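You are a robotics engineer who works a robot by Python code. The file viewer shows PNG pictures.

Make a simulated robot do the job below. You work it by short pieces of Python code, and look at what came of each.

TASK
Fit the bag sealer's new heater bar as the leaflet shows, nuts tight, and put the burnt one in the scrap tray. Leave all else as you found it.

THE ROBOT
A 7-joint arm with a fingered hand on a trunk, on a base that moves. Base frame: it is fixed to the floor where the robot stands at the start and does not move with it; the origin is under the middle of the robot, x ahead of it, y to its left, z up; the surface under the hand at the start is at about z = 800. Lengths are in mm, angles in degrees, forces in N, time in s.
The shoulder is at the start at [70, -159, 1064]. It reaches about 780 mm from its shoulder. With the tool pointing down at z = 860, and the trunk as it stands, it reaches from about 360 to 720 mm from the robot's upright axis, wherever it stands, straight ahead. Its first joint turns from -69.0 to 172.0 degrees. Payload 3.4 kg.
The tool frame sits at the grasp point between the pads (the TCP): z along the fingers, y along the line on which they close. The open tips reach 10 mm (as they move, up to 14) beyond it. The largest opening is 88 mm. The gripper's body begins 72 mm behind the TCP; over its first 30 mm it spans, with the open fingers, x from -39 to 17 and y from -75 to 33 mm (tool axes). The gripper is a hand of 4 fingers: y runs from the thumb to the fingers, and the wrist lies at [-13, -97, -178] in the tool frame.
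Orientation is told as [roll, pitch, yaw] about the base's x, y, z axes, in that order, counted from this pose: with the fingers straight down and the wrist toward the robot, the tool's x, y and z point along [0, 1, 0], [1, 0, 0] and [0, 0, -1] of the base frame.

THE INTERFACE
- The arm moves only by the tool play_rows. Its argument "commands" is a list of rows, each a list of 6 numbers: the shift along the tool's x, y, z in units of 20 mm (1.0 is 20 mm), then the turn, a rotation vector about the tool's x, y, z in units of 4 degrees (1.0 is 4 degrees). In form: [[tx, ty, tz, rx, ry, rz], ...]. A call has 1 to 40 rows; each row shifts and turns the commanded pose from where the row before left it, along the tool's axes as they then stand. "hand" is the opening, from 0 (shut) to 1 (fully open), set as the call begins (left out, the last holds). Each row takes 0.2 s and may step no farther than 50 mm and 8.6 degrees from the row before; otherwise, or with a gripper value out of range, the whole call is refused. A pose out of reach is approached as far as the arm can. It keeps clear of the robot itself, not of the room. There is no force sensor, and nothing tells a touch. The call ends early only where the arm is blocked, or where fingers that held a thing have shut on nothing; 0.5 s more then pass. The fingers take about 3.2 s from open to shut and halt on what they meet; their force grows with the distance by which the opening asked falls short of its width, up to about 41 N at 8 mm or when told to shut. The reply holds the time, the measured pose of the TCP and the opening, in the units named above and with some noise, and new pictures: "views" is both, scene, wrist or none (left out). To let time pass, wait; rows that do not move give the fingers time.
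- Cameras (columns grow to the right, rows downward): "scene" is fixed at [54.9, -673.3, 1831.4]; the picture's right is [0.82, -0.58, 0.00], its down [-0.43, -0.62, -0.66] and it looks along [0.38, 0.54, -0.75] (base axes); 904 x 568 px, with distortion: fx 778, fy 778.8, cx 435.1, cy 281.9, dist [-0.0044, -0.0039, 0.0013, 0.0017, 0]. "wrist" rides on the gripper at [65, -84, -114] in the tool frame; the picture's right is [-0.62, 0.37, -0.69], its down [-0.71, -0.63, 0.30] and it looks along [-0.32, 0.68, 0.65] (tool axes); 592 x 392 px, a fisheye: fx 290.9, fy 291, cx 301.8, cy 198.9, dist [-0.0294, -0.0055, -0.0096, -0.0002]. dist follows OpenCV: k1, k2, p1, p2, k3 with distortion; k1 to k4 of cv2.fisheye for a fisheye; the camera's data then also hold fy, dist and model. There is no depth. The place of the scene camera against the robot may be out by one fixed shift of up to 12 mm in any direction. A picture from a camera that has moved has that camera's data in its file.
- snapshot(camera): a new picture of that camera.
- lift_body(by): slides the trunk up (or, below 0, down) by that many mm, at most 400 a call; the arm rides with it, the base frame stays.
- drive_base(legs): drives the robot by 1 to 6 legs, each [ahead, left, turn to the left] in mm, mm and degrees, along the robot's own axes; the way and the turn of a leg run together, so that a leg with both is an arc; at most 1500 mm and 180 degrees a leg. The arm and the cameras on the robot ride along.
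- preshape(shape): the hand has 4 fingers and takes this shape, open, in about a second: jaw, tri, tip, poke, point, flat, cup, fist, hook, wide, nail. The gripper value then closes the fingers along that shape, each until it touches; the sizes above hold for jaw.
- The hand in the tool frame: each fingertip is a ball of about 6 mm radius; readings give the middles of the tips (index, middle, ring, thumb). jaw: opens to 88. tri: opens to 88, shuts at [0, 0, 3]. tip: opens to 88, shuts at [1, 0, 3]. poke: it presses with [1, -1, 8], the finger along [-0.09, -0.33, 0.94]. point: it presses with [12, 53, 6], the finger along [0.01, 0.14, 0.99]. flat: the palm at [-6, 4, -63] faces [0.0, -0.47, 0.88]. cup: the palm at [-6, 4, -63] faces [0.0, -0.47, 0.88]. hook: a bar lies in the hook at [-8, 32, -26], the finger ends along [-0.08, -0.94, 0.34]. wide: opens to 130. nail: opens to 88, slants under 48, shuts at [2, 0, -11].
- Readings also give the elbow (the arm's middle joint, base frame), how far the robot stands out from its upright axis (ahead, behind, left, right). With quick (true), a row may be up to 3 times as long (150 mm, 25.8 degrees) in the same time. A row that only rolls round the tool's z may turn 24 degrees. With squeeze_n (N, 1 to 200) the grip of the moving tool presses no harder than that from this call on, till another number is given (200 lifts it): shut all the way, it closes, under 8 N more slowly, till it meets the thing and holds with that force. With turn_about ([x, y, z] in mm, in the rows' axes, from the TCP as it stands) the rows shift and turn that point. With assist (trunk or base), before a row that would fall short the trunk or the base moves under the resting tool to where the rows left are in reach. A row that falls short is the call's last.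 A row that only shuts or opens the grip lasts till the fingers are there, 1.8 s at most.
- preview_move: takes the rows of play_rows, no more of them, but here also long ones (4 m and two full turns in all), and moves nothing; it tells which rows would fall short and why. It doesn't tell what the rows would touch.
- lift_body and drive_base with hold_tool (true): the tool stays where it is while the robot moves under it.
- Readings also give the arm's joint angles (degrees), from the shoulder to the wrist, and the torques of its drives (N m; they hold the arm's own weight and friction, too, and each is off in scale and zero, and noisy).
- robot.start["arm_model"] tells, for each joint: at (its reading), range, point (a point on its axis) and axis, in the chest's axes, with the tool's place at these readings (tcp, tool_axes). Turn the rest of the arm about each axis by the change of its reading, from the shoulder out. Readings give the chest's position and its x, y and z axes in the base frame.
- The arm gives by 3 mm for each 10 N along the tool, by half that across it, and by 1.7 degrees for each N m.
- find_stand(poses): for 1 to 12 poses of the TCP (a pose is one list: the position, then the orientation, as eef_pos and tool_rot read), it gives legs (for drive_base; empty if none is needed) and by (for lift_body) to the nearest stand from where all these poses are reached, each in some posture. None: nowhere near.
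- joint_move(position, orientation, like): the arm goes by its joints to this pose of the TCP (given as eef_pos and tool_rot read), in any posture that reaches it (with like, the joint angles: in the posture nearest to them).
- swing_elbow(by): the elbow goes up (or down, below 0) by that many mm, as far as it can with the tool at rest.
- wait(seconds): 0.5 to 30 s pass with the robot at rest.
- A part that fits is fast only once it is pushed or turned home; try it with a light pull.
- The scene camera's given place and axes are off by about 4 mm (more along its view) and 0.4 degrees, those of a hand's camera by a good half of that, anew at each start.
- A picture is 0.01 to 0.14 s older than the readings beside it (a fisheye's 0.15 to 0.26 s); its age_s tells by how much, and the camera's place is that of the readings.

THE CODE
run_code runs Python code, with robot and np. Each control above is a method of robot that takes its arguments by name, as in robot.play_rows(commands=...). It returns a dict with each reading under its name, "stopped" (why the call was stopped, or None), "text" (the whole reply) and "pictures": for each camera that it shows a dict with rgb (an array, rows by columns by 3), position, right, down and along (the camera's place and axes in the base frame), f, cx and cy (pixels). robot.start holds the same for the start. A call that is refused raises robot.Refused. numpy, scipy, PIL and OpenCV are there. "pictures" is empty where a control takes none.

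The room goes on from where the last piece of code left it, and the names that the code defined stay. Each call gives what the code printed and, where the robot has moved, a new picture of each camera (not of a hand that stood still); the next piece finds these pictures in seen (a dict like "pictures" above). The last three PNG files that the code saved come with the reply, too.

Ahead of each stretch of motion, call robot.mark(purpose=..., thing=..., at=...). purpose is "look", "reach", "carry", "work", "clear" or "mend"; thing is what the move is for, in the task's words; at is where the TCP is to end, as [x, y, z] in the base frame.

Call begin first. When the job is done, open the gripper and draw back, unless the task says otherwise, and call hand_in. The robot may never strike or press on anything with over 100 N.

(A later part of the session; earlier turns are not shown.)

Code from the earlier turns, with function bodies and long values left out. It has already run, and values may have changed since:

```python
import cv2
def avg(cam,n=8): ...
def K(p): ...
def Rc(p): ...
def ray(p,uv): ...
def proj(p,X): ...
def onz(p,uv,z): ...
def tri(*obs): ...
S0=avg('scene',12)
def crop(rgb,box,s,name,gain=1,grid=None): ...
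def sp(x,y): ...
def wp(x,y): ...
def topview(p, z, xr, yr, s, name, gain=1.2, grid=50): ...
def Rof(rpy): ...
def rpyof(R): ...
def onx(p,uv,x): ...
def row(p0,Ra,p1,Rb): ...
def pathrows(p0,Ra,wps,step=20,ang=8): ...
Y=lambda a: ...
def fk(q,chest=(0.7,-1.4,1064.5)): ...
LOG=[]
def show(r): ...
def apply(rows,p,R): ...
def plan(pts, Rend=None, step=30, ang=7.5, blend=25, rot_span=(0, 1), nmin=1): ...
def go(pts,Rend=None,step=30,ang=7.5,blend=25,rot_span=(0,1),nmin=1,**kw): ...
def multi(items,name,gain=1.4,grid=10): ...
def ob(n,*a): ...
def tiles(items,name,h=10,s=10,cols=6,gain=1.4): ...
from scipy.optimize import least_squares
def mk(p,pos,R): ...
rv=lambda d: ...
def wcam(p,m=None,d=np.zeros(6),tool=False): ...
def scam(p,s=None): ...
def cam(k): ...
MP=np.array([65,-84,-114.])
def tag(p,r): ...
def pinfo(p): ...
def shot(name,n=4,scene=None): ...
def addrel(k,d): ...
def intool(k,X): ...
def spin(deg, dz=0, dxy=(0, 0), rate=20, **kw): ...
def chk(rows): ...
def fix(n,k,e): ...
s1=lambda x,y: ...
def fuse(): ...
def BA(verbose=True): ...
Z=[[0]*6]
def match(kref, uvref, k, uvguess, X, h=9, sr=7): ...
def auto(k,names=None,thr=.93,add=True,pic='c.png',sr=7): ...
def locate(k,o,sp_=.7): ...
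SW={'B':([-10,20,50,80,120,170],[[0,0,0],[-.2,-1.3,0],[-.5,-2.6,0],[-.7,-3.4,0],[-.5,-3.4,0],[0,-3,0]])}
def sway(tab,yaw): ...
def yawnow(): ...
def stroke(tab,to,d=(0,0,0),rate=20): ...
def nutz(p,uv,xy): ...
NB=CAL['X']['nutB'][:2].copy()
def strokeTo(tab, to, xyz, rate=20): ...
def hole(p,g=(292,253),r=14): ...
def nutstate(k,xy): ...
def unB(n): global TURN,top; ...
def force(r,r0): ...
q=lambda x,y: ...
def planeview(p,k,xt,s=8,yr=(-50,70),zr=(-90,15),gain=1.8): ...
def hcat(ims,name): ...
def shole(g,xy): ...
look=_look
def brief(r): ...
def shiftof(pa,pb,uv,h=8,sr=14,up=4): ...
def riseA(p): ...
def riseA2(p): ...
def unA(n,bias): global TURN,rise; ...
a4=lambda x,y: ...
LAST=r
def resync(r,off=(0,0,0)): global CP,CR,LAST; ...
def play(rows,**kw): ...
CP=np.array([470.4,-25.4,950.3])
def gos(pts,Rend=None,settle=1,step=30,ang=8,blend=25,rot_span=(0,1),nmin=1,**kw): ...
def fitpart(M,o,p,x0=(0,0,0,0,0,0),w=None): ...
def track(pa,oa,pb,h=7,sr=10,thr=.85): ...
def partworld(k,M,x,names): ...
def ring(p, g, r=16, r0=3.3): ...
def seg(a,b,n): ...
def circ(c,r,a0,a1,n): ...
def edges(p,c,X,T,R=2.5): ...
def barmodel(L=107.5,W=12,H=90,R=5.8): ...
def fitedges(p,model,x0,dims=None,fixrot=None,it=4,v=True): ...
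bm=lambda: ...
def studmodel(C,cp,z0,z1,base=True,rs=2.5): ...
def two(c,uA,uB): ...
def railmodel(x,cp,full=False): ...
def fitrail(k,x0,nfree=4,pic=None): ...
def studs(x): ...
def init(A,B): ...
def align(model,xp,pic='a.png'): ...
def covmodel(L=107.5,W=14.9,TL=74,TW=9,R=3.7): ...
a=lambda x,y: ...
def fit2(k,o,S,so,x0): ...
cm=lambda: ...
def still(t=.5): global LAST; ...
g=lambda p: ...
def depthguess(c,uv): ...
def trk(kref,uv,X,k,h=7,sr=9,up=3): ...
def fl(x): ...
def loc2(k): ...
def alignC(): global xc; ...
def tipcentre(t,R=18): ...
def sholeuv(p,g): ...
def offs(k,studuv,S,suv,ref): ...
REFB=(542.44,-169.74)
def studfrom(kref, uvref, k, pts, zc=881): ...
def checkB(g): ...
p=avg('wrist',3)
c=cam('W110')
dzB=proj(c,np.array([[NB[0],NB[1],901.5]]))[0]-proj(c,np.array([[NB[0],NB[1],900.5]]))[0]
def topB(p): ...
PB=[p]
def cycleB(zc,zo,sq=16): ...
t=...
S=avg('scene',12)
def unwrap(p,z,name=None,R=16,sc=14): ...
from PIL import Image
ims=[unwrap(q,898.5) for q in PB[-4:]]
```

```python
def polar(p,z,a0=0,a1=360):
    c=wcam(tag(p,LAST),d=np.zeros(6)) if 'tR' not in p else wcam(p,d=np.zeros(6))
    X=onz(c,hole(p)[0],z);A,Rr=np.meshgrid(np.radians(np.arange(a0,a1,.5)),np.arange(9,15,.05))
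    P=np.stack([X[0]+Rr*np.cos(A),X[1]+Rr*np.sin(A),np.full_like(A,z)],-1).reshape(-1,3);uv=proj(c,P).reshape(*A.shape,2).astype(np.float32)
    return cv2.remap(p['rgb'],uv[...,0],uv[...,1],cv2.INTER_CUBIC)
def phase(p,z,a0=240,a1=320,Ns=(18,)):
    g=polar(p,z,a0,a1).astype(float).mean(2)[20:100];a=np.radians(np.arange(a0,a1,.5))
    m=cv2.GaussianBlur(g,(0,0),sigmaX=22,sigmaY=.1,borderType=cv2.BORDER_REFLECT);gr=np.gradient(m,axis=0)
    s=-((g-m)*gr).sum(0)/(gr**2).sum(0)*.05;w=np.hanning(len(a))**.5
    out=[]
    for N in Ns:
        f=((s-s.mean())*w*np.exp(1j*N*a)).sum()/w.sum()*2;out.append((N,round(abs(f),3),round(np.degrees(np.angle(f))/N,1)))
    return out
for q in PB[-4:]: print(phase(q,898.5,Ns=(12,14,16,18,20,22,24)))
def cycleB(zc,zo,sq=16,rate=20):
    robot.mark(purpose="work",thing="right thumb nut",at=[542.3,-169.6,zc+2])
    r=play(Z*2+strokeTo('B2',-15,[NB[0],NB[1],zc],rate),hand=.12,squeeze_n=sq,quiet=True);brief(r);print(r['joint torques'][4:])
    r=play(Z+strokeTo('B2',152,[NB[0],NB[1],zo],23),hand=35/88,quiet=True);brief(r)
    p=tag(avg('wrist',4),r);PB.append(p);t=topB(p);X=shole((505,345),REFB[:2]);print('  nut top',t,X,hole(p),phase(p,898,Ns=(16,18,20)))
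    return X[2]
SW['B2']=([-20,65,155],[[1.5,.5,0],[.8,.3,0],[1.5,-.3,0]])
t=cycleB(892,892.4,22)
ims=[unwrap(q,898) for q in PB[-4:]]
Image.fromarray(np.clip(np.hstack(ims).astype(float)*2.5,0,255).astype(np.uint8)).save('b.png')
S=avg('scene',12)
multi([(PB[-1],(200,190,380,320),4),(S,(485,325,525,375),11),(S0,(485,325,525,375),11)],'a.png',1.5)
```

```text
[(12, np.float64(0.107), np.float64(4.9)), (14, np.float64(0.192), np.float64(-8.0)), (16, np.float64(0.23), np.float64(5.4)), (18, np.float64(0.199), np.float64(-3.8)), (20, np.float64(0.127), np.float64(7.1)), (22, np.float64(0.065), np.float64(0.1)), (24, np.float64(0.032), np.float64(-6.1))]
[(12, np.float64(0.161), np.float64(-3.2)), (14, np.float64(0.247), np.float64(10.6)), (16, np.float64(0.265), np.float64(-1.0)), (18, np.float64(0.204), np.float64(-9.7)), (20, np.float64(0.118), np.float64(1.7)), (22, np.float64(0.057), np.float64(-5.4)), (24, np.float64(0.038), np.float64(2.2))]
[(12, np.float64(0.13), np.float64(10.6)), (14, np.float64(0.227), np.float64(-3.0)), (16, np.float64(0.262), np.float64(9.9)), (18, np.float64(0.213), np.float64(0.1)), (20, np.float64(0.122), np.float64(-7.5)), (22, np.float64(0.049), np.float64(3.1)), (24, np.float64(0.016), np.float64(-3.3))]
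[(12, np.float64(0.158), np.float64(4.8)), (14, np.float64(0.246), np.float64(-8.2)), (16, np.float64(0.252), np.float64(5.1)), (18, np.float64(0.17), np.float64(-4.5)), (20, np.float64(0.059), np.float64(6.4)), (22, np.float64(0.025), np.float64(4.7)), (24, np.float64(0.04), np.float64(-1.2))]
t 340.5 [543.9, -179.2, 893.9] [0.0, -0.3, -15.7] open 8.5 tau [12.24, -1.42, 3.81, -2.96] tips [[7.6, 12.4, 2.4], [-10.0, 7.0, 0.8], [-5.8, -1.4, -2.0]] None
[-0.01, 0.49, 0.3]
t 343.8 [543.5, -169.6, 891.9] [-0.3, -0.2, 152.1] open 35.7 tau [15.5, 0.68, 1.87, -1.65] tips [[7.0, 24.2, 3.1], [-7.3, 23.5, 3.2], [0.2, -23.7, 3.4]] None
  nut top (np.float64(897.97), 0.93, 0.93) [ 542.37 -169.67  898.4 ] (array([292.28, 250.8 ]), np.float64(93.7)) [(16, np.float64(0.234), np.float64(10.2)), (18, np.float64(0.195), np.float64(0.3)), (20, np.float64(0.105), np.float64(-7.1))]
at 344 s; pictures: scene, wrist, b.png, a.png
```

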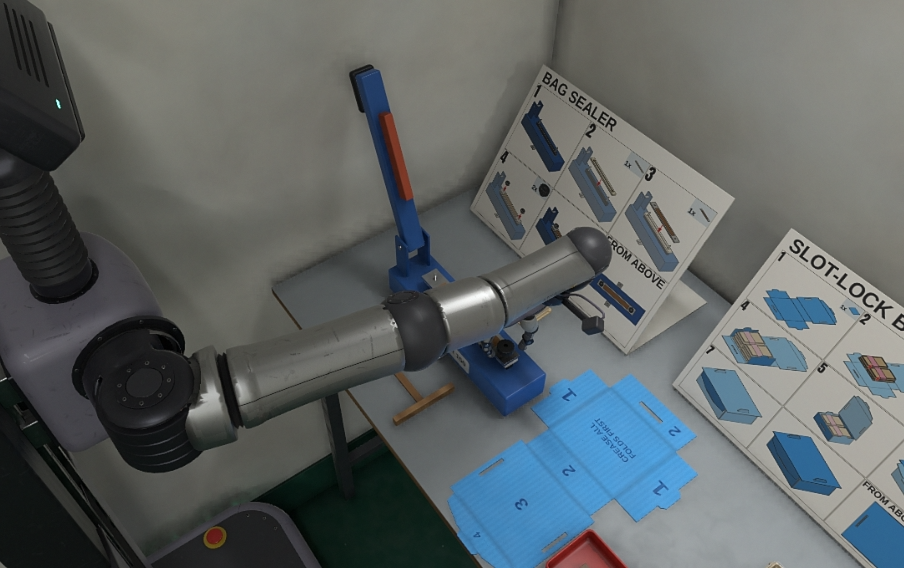

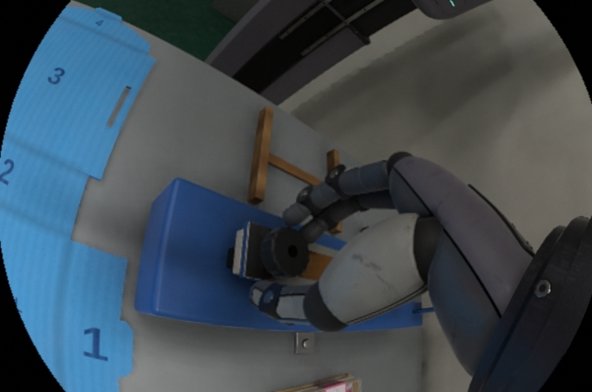

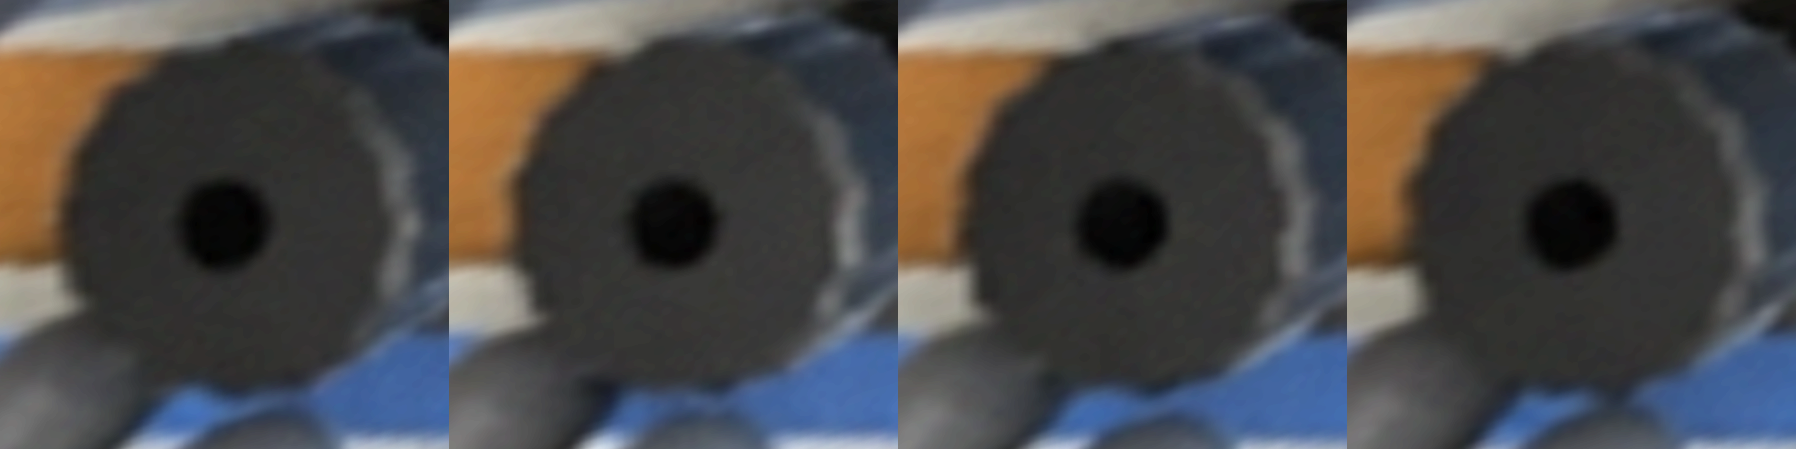

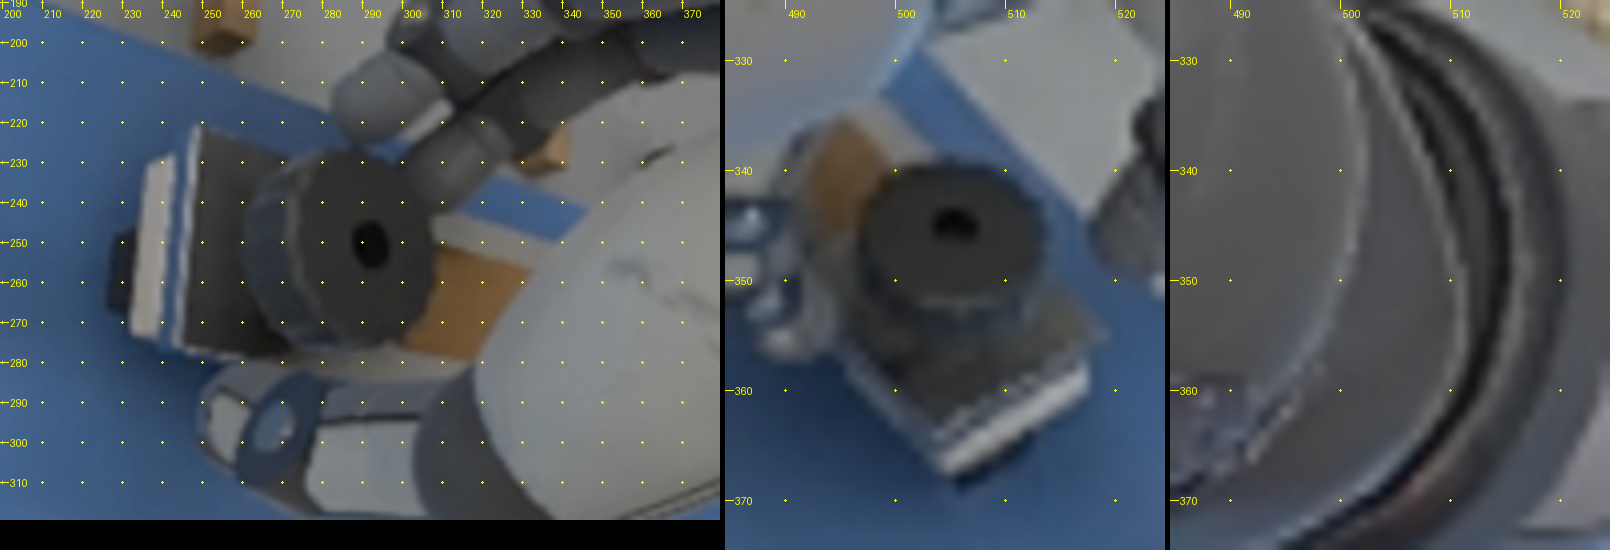

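```python
Ss=[k for k in globals() if k[0]=='S' and k[1:].isdigit()];print(Ss)
for i in range(1,30):
    k='W%d'%i
    if k in globals():
        q=globals()[k];print(k,q['ep'],rpyof(q['tR']).round(0),q['tips'][0],end=' | ')
S=avg('scene',24)
multi([(globals()[k],(485,325,525,375),8) for k in Ss[1:5]]+[(S,(485,325,525,375),8)],'a.png',1.6)
```

```text
['S0', 'S1', 'S2', 'S3', 'S4', 'S5', 'S6', 'S7', 'S8', 'S9', 'S10', 'S11']
W1 [ 541.8 -162.8  941.1] [ -0.   0. -10.] [ 7.4 28.6  3.1] | W2 [ 538.7 -168.1  898.1] [ -0.   0. -10.] [ 6.8 25.7  3.5] | W3 [ 540.6 -168.3  896.4] [ -0.  -0. -10.] [10.1 14.4  3.4] | W4 [ 538.7 -171.2  896.8] [-0. -0. 80.] [ 8.2 12.5  1.8] | W5 [ 542.7 -170.4  895.8] [  0.  -0. -10.] [ 6.5 25.1  3.3] | W6 [ 541.5 -169.9  892.4] [  0.  -0. -10.] [ 6.6 14.9  3.2] | W7 [ 542.4 -168.   893.4] [ -0.  -0. 160.] [ 7.8 13.6  3.1] | W8 [ 542.1 -170.3  893.8] [  0.  -0. -15.] [ 6.7 22.8  2.8] | W9 [ 543.  -168.5  893.1] [ -0.  -0. 155.] [ 8.8 14.3  2.9] | W10 [ 543.  -168.5  893.1] [ -0.  -0. 155.] [ 8.8 14.3  2.9] | W11 [ 542.  -170.8  894.1] [  0.  -0. -15.] [ 7.1 23.5  2.4] | W12 [ 542.6 -168.3  894. ] [  0.  -0. 155.] [ 7.1 15.6  2.7] | W13 [ 542.1 -170.5  894.6] [ -0.  -0. -15.] [ 8.8 23.4  3.7] | W14 [ 541.3 -172.5  897.1] [ -0.  -0. 155.] [ 7.1 15.1  3.4] | W15 [ 543.4 -170.3  895. ] [ -0.  -0. -15.] [ 8. 23.  3.] | W16 [ 543.7 -171.5  895.5] [ -0.  -0. 155.] [ 8.2 13.8  3.6] | W17 [ 541.8 -170.   894. ] [  0.  -0. -15.] [ 7.8 23.1  2.9] | W18 [ 542.9 -169.9  894. ] [ -0.  -0. 155.] [ 7.9 14.8  2.4] | W19 [ 541.6 -169.1  896. ] [  0.  -0. -15.] [ 6.7 23.7  2.9] | W20 [ 542.1 -172.4  896.4] [  0.  -1. 155.] [ 9.3 11.9  3.3] | W21 [ 543.7 -170.2  896.1] [  0.  -0. -15.] [ 7.6 23.1  4.1] | W22 [ 542.2 -171.   896.8] [ -0.  -1. 155.] [ 6.9 13.5  4. ] |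 W23 [ 542.4 -169.8  896.5] [  0.  -0. -15.] [ 7.9 22.9  2.8] | W24 [ 542.4 -169.5  898.5] [  0.  -0. 155.] [ 8.5 14.4  3.5] | W25 [ 469.4 -185.9  823.6] [-0.  0. 90.] [ 5.7 14.5  2.8] | W26 [ 468.4 -185.   810.9] [ 0. -0. 90.] [ 5.7 14.1  3. ] | W27 [ 469.1 -185.4  811.3] [ 0. -0. 90.] [ 6.5 23.4  3.5] | W28 [541.7   6.2 915.8] [ 0.  0. 25.] [ 7.5 24.1  2.5] | W29 [542.4   7.8 892.2] [  0.  -0. -15.] [ 6.8 23.8  3.8] |
at 344 s; pictures: a.png
```

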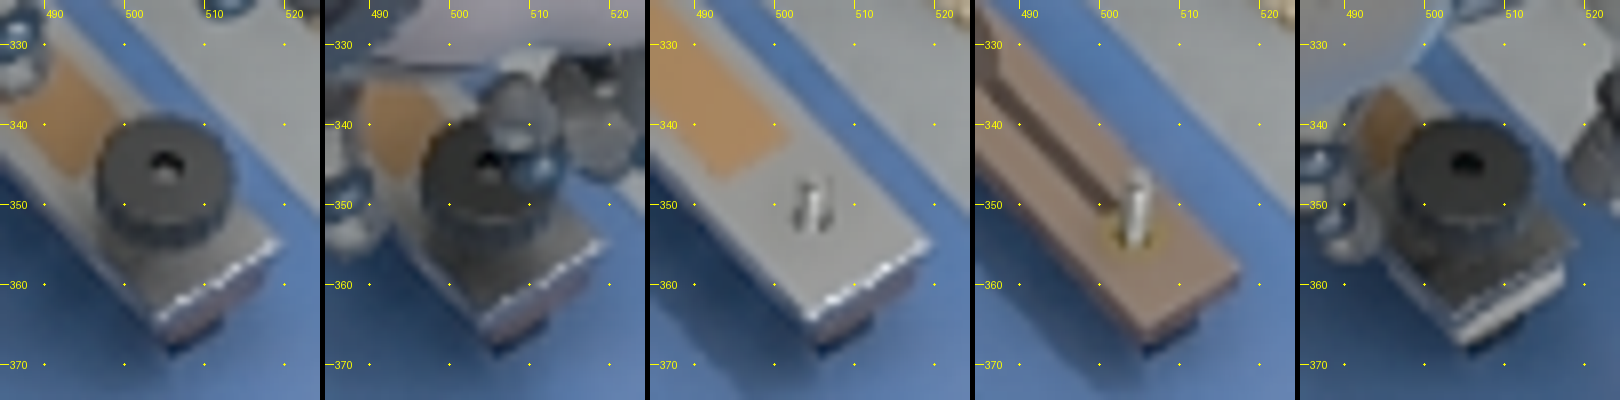

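```python
ref=W110;cr=cam('W110')
F={'rail':((228,268),870),'rail2':((229,249),870),'c1':((177,182),858),'c2':((136,308),858),'screw':((305,345),804),'one':((94,342),801),'three':((57,79),801),'slot':((120,105),801)}
FX={n:onz(cr,np.array(u,float),z) for n,(u,z) in F.items()}
def relz(p,verbose=False):
    o={}
    c0=wcam(p,d=np.zeros(6))
    for n,X in FX.items():
        g=np.arange(-8,8.01,.25);U,V=np.meshgrid(g+F[n][0][0],g+F[n][0][1]);T=cv2.remap(ref['rgb'],U.astype(np.float32),V.astype(np.float32),cv2.INTER_CUBIC)
        if n.startswith('rail'): T=T[:,:36]
        # warp p into the reference view by the local plane
        P3=np.array([onz(cr,np.array(F[n][0])+np.array(d,float),X[2]) for d in((0,0),(5,0),(0,5))]);q=proj(c0,P3);A=np.c_[q[1]-q[0],q[2]-q[0]]/5
        g=np.arange(-14,14.01,.25);U,V=np.meshgrid(g,g);M=q[0]+np.stack([U,V],-1)@A.T
        I=cv2.remap(p['rgb'],M[...,0].astype(np.float32),M[...,1].astype(np.float32),cv2.INTER_CUBIC)
        Sx=cv2.matchTemplate(I,T,cv2.TM_CCOEFF_NORMED)[:49,:49];_,mx,_,(j,i)=cv2.minMaxLoc(Sx)
        if mx>.85: o[n]=q[0]+A@(np.array([j,i])/4-6)
    X=np.array([FX[n] for n in o]);uv=np.array(list(o.values()))
    f=lambda d:np.r_[d[:3]/2,d[3:]/.15,((proj(wcam(p,d=d),X)-uv)/.2).ravel()]
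    s=least_squares(f,np.zeros(6),loss='soft_l1');c=wcam(p,d=s.x)
    return nutz(c,hole(p)[0],[542.73,-169.35]).round(2),len(o),round(s.cost,1)
for k in ['W7','W9','W12','W14','W16','W18','W20','W22','W108','W110']: print(k,relz(globals()[k]))
for q in PB:
    if 'tR' not in q: tag(q,LAST)
    q['tp']=q['position']-q['tR']@MP;print(relz(q))
```

```text
W7 (array([ 541.74, -169.93,  897.86]), 8, np.float64(76.8))
W9 (array([ 542.49, -169.46,  898.53]), 8, np.float64(52.0))
W12 (array([ 542.56, -169.43,  899.02]), 8, np.float64(68.2))
W14 (array([ 542.87, -169.29,  899.39]), 7, np.float64(25.1))
W16 (array([ 542.38, -169.52,  899.91]), 8, np.float64(17.2))
W18 (array([ 542.67, -169.38,  900.36]), 8, np.float64(34.2))
W20 (array([ 542.84, -169.3 ,  901.17]), 8, np.float64(14.4))
W22 (array([ 542.54, -169.44,  901.38]), 8, np.float64(23.0))
W108 (array([ 543.37, -169.09,  901.38]), 7, np.float64(11.3))
W110 (array([ 542.7 , -169.36,  900.92]), 8, np.float64(1.6))
(array([ 542.87, -169.29,  900.11]), 8, np.float64(31.7))
(array([ 542.79, -169.33,  899.5 ]), 7, np.float64(24.8))
(array([ 542.49, -169.46,  899.32]), 8, np.float64(9.1))
(array([ 542.62, -169.4 ,  898.55]), 8, np.float64(4.7))
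(array([ 542.84, -169.3 ,  898.46]), 8, np.float64(12.0))
(array([ 542.64, -169.39,  897.89]), 8, np.float64(30.8))
(array([ 542.82, -169.31,  897.56]), 8, np.float64(4.9))
(array([ 542.8 , -169.32,  897.64]), 8, np.float64(18.0))
at 344 s; pictures: none, as the robot has not moved
```

```python
def ph(z=897.6):
    p=tag(avg('wrist',4),LAST);y=yawnow();o=phase(p,z,240+y-152+5,320+y-152,Ns=(16,))[0];return p,o[1],o[2]
p,a,f0=ph();print(a,f0)
robot.mark(purpose="work",thing="right thumb nut",at=[542.3,-169.6,893.5])
r=play(Z*4,hand=.05,squeeze_n=30,quiet=True);brief(r);print(r['joint torques'][4:])
p1,a,f1=ph();print(a,f1,hole(p1))
r=play(strokeTo('B2',134,[NB[0],NB[1],892],7),quiet=True);brief(r);print(r['joint torques'][4:])
p2,a,f2=ph();print(a,f2,hole(p2))
multi([(q,(240,200,340,310),5) for q in (p,p1,p2)],'a.png',1.8)
```

```text
0.226 10.4
t 345.4 [543.4, -168.8, 893.6] [0.0, 0.0, 152.1] open 16.3 tau [15.97, 1.41, 1.46, -2.54] tips [[6.2, 16.0, 3.3], [-3.7, 15.0, 2.5], [1.1, -15.8, 2.0]] None
[-0.3, -0.65, 0.01]
0.269 -10.0 (array([290.64, 250.85]), np.float64(82.8))
t 346.7 [543.9, -170.2, 892.2] [0.1, -0.3, 134.1] open 15.7 tau [13.77, 0.97, 2.68, -2.24] tips [[6.4, 15.6, 3.5], [-7.5, 12.7, 3.1], [-4.3, -13.7, 1.5]] None
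[0.26, -0.39, 0.08]
0.275 8.6 (array([292.9 , 251.15]), np.float64(97.7))
at 347 s; pictures: scene, wrist, a.png
```

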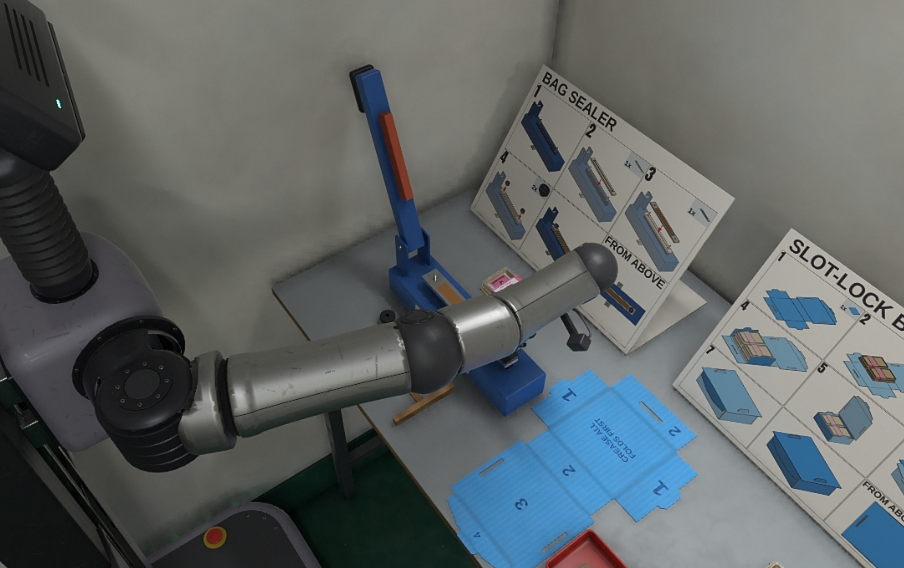

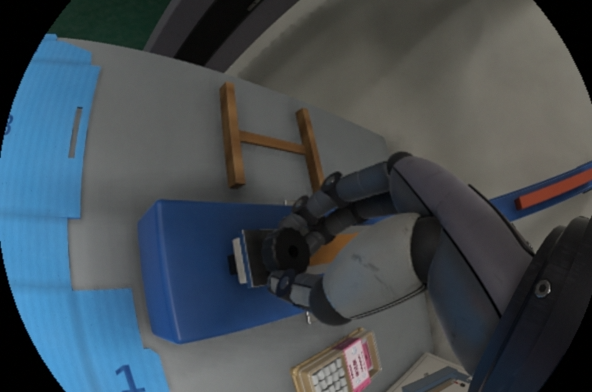

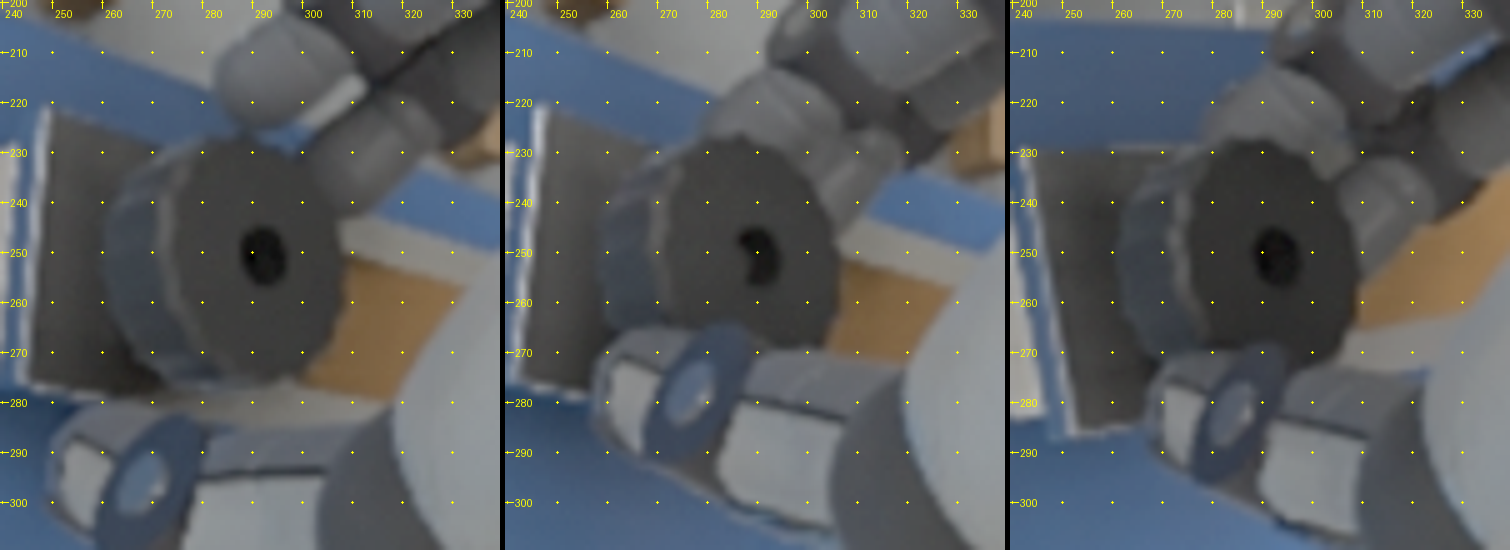

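```python
def phk(p,z):
    y=rpyof(p['tR'])[2];y=y+360 if y<-120 else y
    return [float(x) for x in phase(p,z,240+y-152+5,320+y-152,Ns=(16,))[0][1:]]
for k,z in [('W2',897.3),('W3',897.3),('W4',897.5),('W5',897.5),('W6',897.5),('W7',898),('W8',898),('W9',898.5),('W11',898.5),('W12',899),('W13',899),('W14',899.4),('W15',899.4),('W108',901.4),('W109',901),('W110',901),('W29',897.3),('W30',897.3),('W31',897.5),('W32',897.5)]:
    q=globals()[k];print(k,rpyof(q['tR'])[2].round(0),phk(q,z),q['tips'][[0,1,3]].tolist())
print([phk(q,899) for q in PB])
print(robot.start['arm_model'])
```

```text
W2 -10.0 [0.25, 0.1] [[6.8, 25.7, 3.5], [-7.1, 25.0, 3.4], [0.2, -24.9, 2.7]]
W3 -10.0 [0.747, -0.1] [[10.1, 14.4, 3.4], [-7.1, 16.4, 2.8], [-0.1, -13.2, 0.7]]
W4 80.0 [0.56, -6.7] [[8.2, 12.5, 1.8], [-8.6, 16.3, 1.9], [-0.1, -14.3, 1.5]]
W5 -10.0 [0.254, -7.7] [[6.5, 25.1, 3.3], [-7.3, 25.2, 2.8], [-0.1, -26.2, 1.8]]
W6 -10.0 [0.263, -7.1] [[6.6, 14.9, 3.2], [-8.9, 14.3, 2.4], [1.2, -16.4, 2.0]]
W7 160.0 [0.217, 5.5] [[7.8, 13.6, 3.1], [-7.1, 14.3, 2.6], [1.7, -15.1, 1.9]]
W8 -15.0 [0.279, 7.6] [[6.7, 22.8, 2.8], [-6.1, 24.0, 3.1], [0.0, -25.6, 2.8]]
W9 155.0 [0.139, -9.9] [[8.8, 14.3, 2.9], [-8.2, 14.4, 1.6], [0.7, -15.5, 1.7]]
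W11 -15.0 [0.3, -10.1] [[7.1, 23.5, 2.4], [-8.1, 23.3, 2.6], [-0.6, -25.3, 2.1]]
W12 155.0 [0.347, -2.3] [[7.1, 15.6, 2.7], [-7.1, 13.6, 2.5], [0.7, -15.1, 1.9]]
W13 -15.0 [0.376, 0.1] [[8.8, 23.4, 3.7], [-6.8, 23.9, 3.5], [0.1, -24.9, 2.3]]
W14 155.0 [0.471, 10.4] [[7.1, 15.1, 3.4], [-7.0, 16.4, 2.6], [0.2, -13.2, 2.6]]
W15 -15.0 [0.22, -9.6] [[8.0, 23.0, 3.0], [-6.9, 23.9, 2.6], [0.1, -24.1, 2.4]]
W108 150.0 [0.231, 9.1] [[7.7, 14.8, 3.1], [-6.9, 15.3, 2.5], [0.5, -16.3, 1.7]]
W109 -15.0 [0.411, -2.4] [[6.6, 15.7, 2.6], [-6.9, 14.9, 2.2], [0.8, -14.9, 1.9]]
W110 152.0 [0.223, -1.2] [[7.4, 22.8, 3.0], [-6.5, 23.9, 2.9], [-0.4, -24.3, 1.8]]
W29 -15.0 [0.39, -0.2] [[6.8, 23.8, 3.8], [-6.4, 23.4, 2.9], [-0.4, -23.2, 1.4]]
W30 -15.0 [0.367, 0.1] [[9.0, 14.6, 3.3], [-7.5, 14.7, 1.2], [0.0, -14.0, 2.0]]
W31 65.0 [0.309, -9.2] [[9.7, 13.6, 2.5], [-7.5, 14.7, 1.2], [-0.1, -15.1, 2.4]]
W32 143.0 [0.292, 3.7] [[9.7, 13.6, 2.5], [-6.0, 15.0, 3.3], [-0.1, -15.1, 2.4]]
[[0.283, 4.0], [0.28, -8.4], [0.283, 10.0], [0.239, 5.4], [0.263, -0.7], [0.265, 10.0], [0.252, 5.2], [0.238, 10.3]]
{'at': [169.12, 16.08, -14.02, 117.41, -0.35, -12.7, -20.86], 'range': [[-66.0, 170.0], [-23.0, 147.0], [-147.0, 147.0], [2.0, 144.0], [-164.0, 164.0], [-115.0, 115.0], [-172.0, 172.0]], 'point': [[69.7, -90.8, 0.4], [69.7, -157.5, 0.5], [84.9, -180.6, 79.7], [147.2, -241.3, 257.4], [234.4, -258.8, 216.8], [383.7, -274.7, 86.6], [416.8, -274.8, 42.7]], 'axis': [[0.0, -1.0, 0.0012], [0.9821, -0.0002, -0.1885], [0.1811, -0.2758, 0.944], [0.2885, 0.9325, 0.2171], [0.7512, -0.0799, -0.6552], [-0.2849, -0.9347, -0.2127], [0.6019, -0.0018, -0.7985]], 'slides': [False, False, False, False, False, False, False], 'tcp': [480.7, -262.5, -91.2], 'tool_axes': [[0.0006, 1.0, -0.0018], [1.0, -0.0006, 0.0002], [0.0002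, -0.0018, -1.0]]}
at 347 s; pictures: none, as the robot has not moved
```

```python
robot.mark(purpose="work",thing="right thumb nut",at=[542.3,-169.6,893.5])
r=play(strokeTo('B2',122,[NB[0],NB[1],892],5),quiet=True);brief(r);print(r['joint torques'][4:])
p3,a,f3=ph();print(a,f3,hole(p3))
robot.mark(purpose="clear",thing="right thumb nut",at=[542.3,-169.6,893.5])
r=play(Z*2,hand=38/88,quiet=True);brief(r);print(r['joint torques'][4:])
p4,a,f4=ph();print(a,f4,hole(p4))
multi([(q,(240,200,340,310),5) for q in (p2,p3,p4)],'a.png',1.8)
```

```text
t 347.9 [544.9, -167.0, 892.1] [0.3, -0.3, 122.1] open 13.8 tau [12.84, 2.07, 2.19, -1.91] tips [[9.1, 14.2, 2.7], [-3.0, 14.2, 3.5], [-5.5, -13.9, 1.1]] None
[-0.44, -1.08, 0.24]
0.262 8.0 (array([292.69, 252.15]), np.float64(98.2))
t 349.5 [543.8, -170.5, 892.7] [0.2, -0.2, 121.7] open 38.2 tau [14.03, -0.29, 3.47, -1.74] tips [[7.9, 24.2, 3.4], [-6.7, 25.0, 2.3], [-0.9, -25.9, 2.9]] None
[0.43, -0.22, -0.04]
0.226 9.1 (array([293.49, 251.44]), np.float64(97.2))
at 350 s; pictures: scene, wrist, a.png
```

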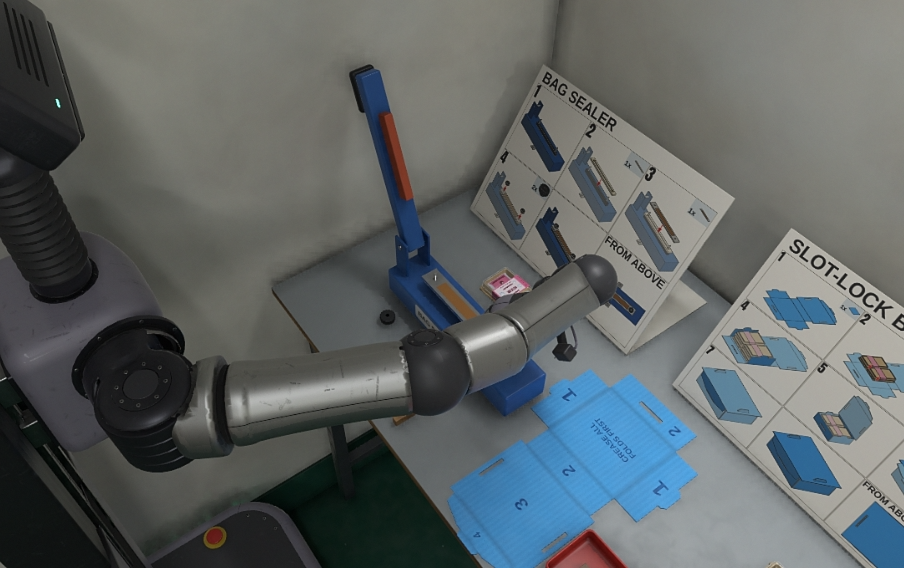

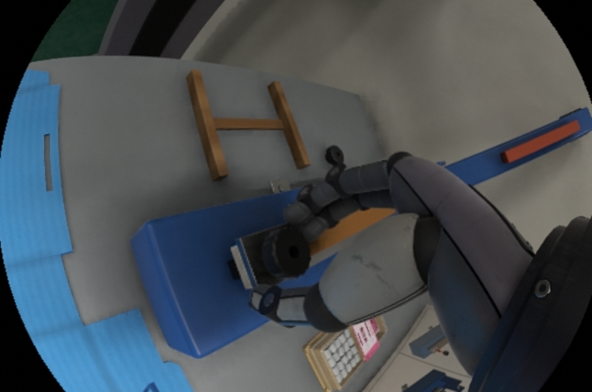

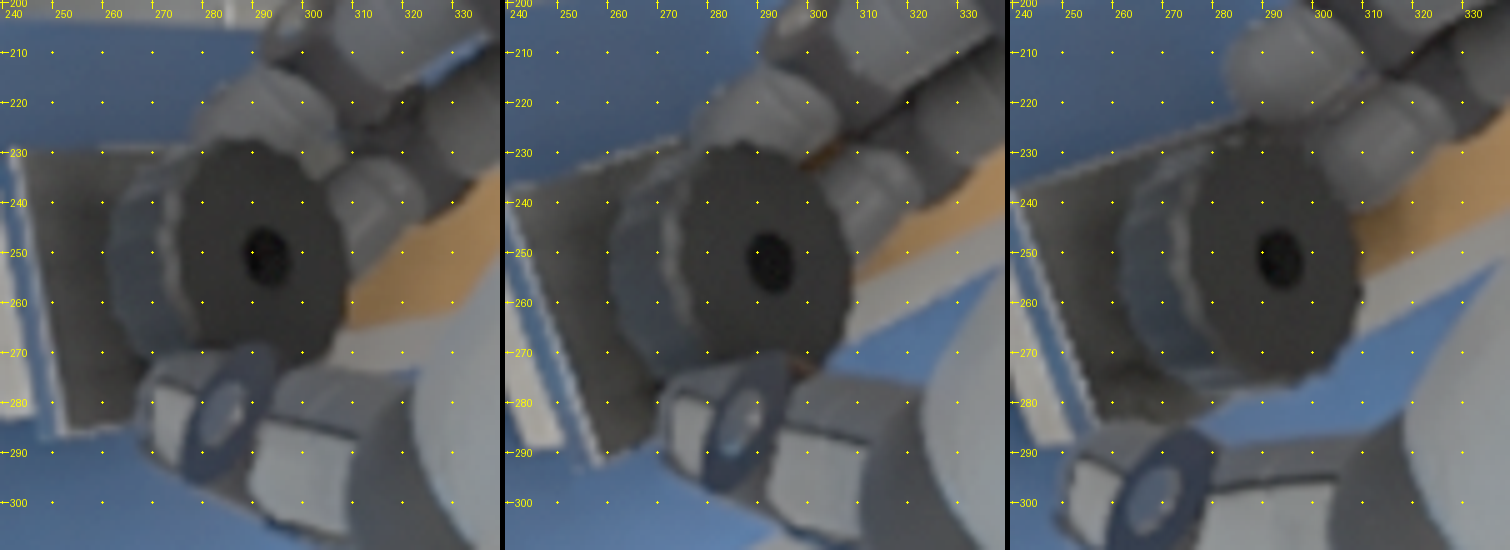

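```python
robot.mark(purpose="reach",thing="left thumb nut",at=[463.6,37,833])
r=gos([[CP[0],CP[1],932],[462,30,925],[462,36.5,830.5]],Y(90),rot_span=(.1,.7),blend=30,hand=38/88)
r=still()
k=look(names=['card1','card2','tab','tab2','calc','leaf'],thr=.92);p=globals()[k];S=avg('scene',8)
print(proj(cam(k),np.array([[463.6,37,815.4]])))
multi([(p,(200,190,380,340),5),(S,(360,280,420,345),11)],'a.png',1.5)
```

```text
t 353.0 pos [465.6, 35.2, 830.8] rot [-0.1, 0.2, 89.9] open 38.2 stop None
   cmd [462.   36.5 830.5] [-0.  0. 90.] tips [[7.9, 24.2, 3.4], [-6.7, 25.0, 2.3], [-21.0, -5.9, -47.3], [-0.5, -25.6, 2.4]]
   q [99.7, 25.5, 51.5, 92.0, -42.4, -28.0, -59.2] tau [13.29, -0.25, 4.15, -0.48, 0.15, 0.25, 0.0] chest [1.2, 0.6, 1143.7]
   settled [465.5, 35.3, 831.0] [-0.1, 0.2, 89.9] 38.2 None
cam-tcp [465.77  35.74 831.44] [-0.15  0.07 89.83] | eef [465.5  35.3 831. ] [-0.1  0.2 89.9] | cmd [462.   36.5 830.5] [-0.  0. 90.]
[[266.46 255.84]]
at 353 s; pictures: scene, wrist, a.png
```

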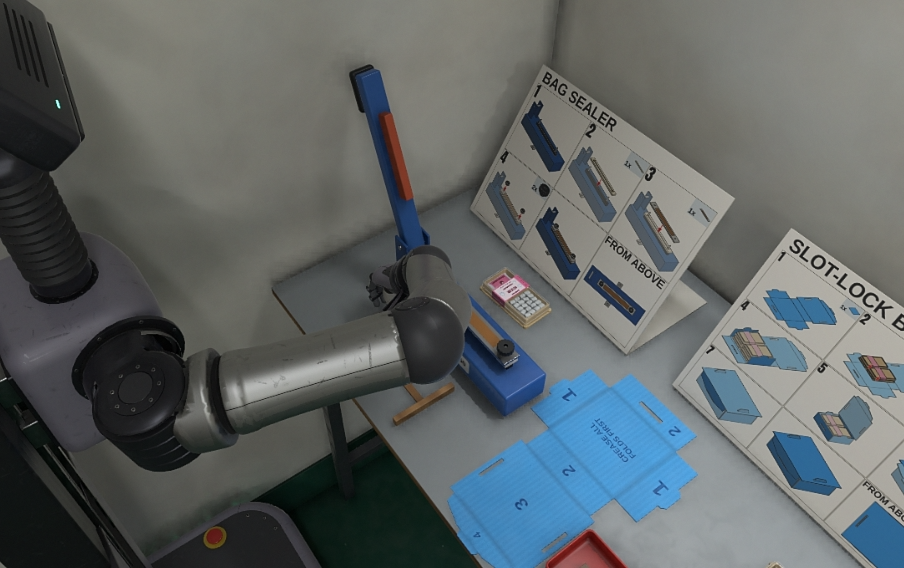

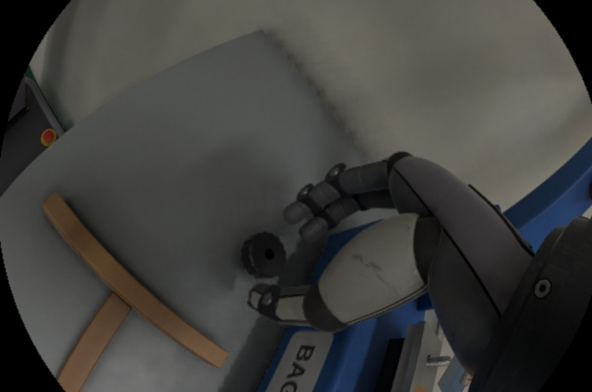

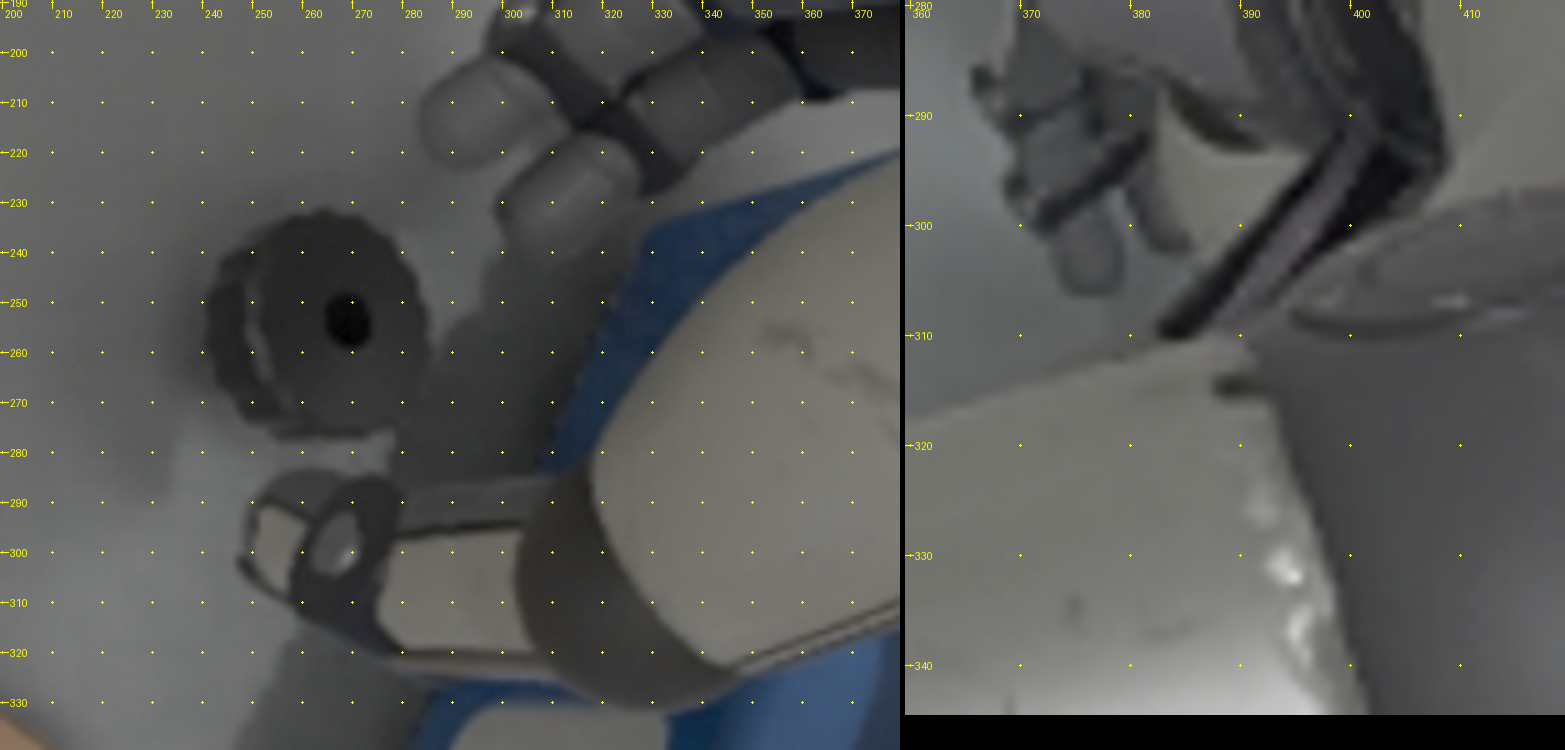

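```python
kA=k;uvA=hole(p,(269,254))[0];X=onz(cam(k),uvA,815.4);print(X,intool(k,X))
T=p['tp'];d=np.array([X[0]+.3,X[1]-.2,811.6])-T;print(d)
robot.mark(purpose="reach",thing="left thumb nut",at=[round(X[0],1),round(X[1],1),812])
r=gos([CP+d],step=12);r=still()
k=look(names=['card1'],thr=.99);p=globals()[k];uv=hole(p)[0];X2=onz(cam(k),uv,815.4);print(uv,X2,intool(k,X2),tri((cam(kA),uvA),(cam(k),uv)))
multi([(p,(220,190,360,330),5),(W102,(220,190,360,330),5)],'a.png',1.5)
```

```text
[464.28  39.23 815.4 ] [ 1.55  3.51 16.03]
[ -1.2    3.29 -19.84]
t 354.3 pos [462.6, 39.8, 811.1] rot [-0.2, 0.2, 89.9] open 38.2 stop None
   cmd [460.8  39.8 810.7] [-0.  0. 90.] tips [[7.9, 24.2, 3.4], [-6.7, 25.0, 2.3], [-21.0, -5.9, -47.3], [-0.5, -25.6, 2.4]]
   q [97.1, 24.3, 51.2, 90.3, -42.7, -26.5, -60.2] tau [12.41, -0.05, 4.39, -0.73, 0.19, 0.25, -0.02] chest [1.3, 0.6, 1143.7]
   settled [462.3, 39.9, 811.1] [-0.1, 0.2, 89.9] 38.2 None
cam-tcp [462.47  39.68 812.09] [-0.09  0.15 89.95] | eef [462.3  39.9 811.1] [-0.1  0.2 89.9] | cmd [460.8   39.79 810.66] [-0.  0. 90.]
[292.44 254.24] [462.82  40.06 815.4 ] [-0.35  0.38 -3.31] (array([466.8,  43.8, 809.5]), array([0.8, 0.8]))
at 355 s; pictures: scene, wrist, a.png
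```

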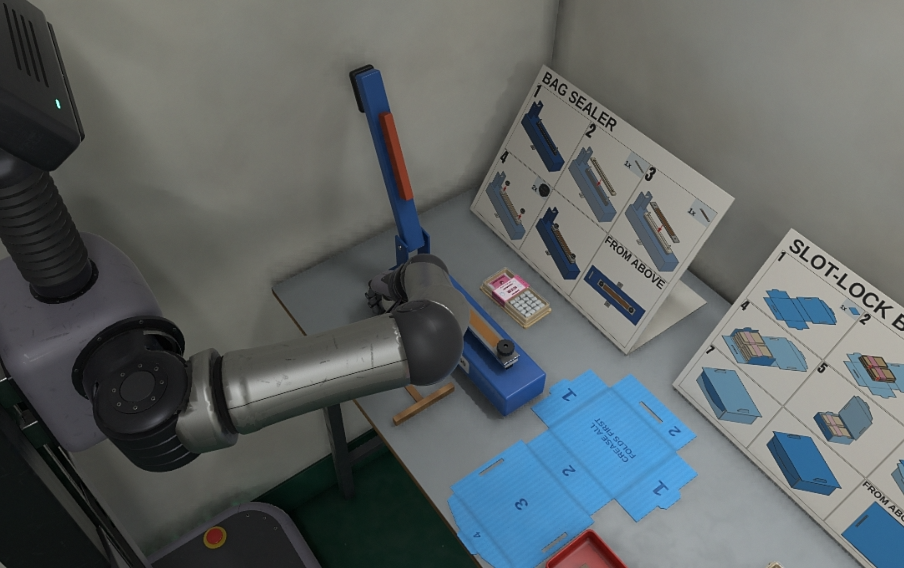

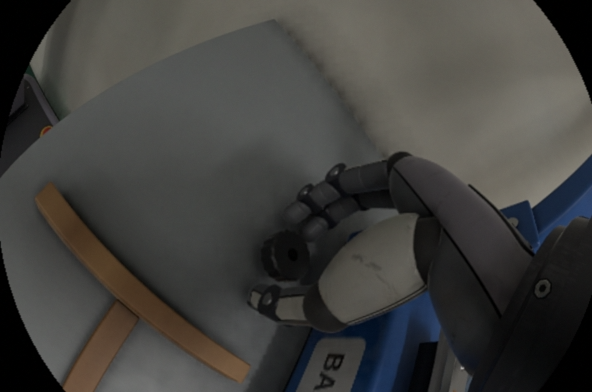

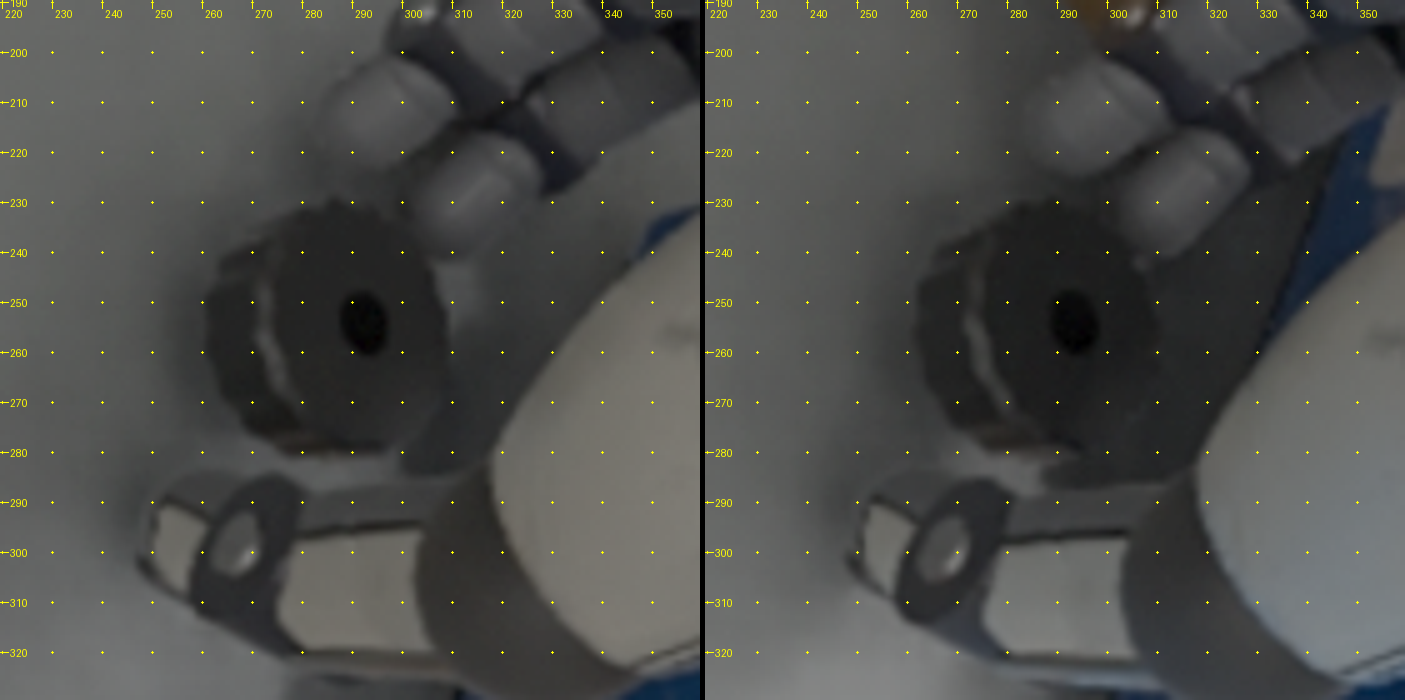

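```python
robot.mark(purpose="reach",thing="left thumb nut",at=[462.8,40,812])
r=play(Z*3,hand=.12,squeeze_n=16,quiet=True);brief(r);still()
p=avg('wrist',3);uv=hole(p);print(uv)
assert r['opening']>15 and np.hypot(*(uv[0]-[293,253]))<4
robot.mark(purpose="carry",thing="left thumb nut",at=[542.3,10.3,913])
r=gos([[CP[0],CP[1],925],[505,10,935],[540,9.5,930],[540,9.8,911]],Y(20),rot_span=(.3,.9),blend=20,step=25)
r=still();rA0=r
k=look(names=['card1','card2','tab','tab2','calc','leaf'],thr=.92);p=globals()[k];S=avg('scene',12)
print(hole(p))
multi([(p,(215,200,335,310),7),(S,(410,240,460,295),14)],'a.png',1.6)
```

```text
t 356.5 [462.4, 39.8, 811.1] [-0.1, 0.2, 89.9] open 19.7 tau [12.72, -0.07, 4.24, -0.55] tips [[8.5, 16.2, 2.5], [-8.4, 15.3, 3.1], [0.0, -15.3, 2.2]] None
   settled [462.4, 39.8, 811.1] [-0.1, 0.2, 89.9] 19.6 None
(array([294.31, 251.11]), np.float64(102.3))
t 361.4 pos [543.0, 9.1, 911.7] rot [0.0, 0.1, 20.2] open 18.5 stop None
   cmd [540.    9.8 911. ] [-0. -0. 20.] tips [[8.5, 16.2, 2.5], [-8.4, 15.3, 3.1], [-21.6, -4.5, -54.9], [0.9, -15.4, 2.3]]
   q [135.5, -11.7, 13.1, 101.1, -11.3, 3.7, 8.5] tau [10.98, 2.4, -0.03, -3.54, 0.06, 0.48, -0.01] chest [1.8, -0.4, 1144.4]
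   settled [543.0, 9.2, 911.5] [0.0, 0.1, 20.2] 18.5 None
cam-tcp [543.16   8.77 911.64] [ 0.04  0.12 20.17] | eef [543.    9.2 911.5] [-0.   0.1 20.2] | cmd [540.    9.8 911. ] [-0. -0. 20.]
(array([294.15, 251.25]), np.float64(96.3))
at 362 s; pictures: scene, wrist, a.png
```

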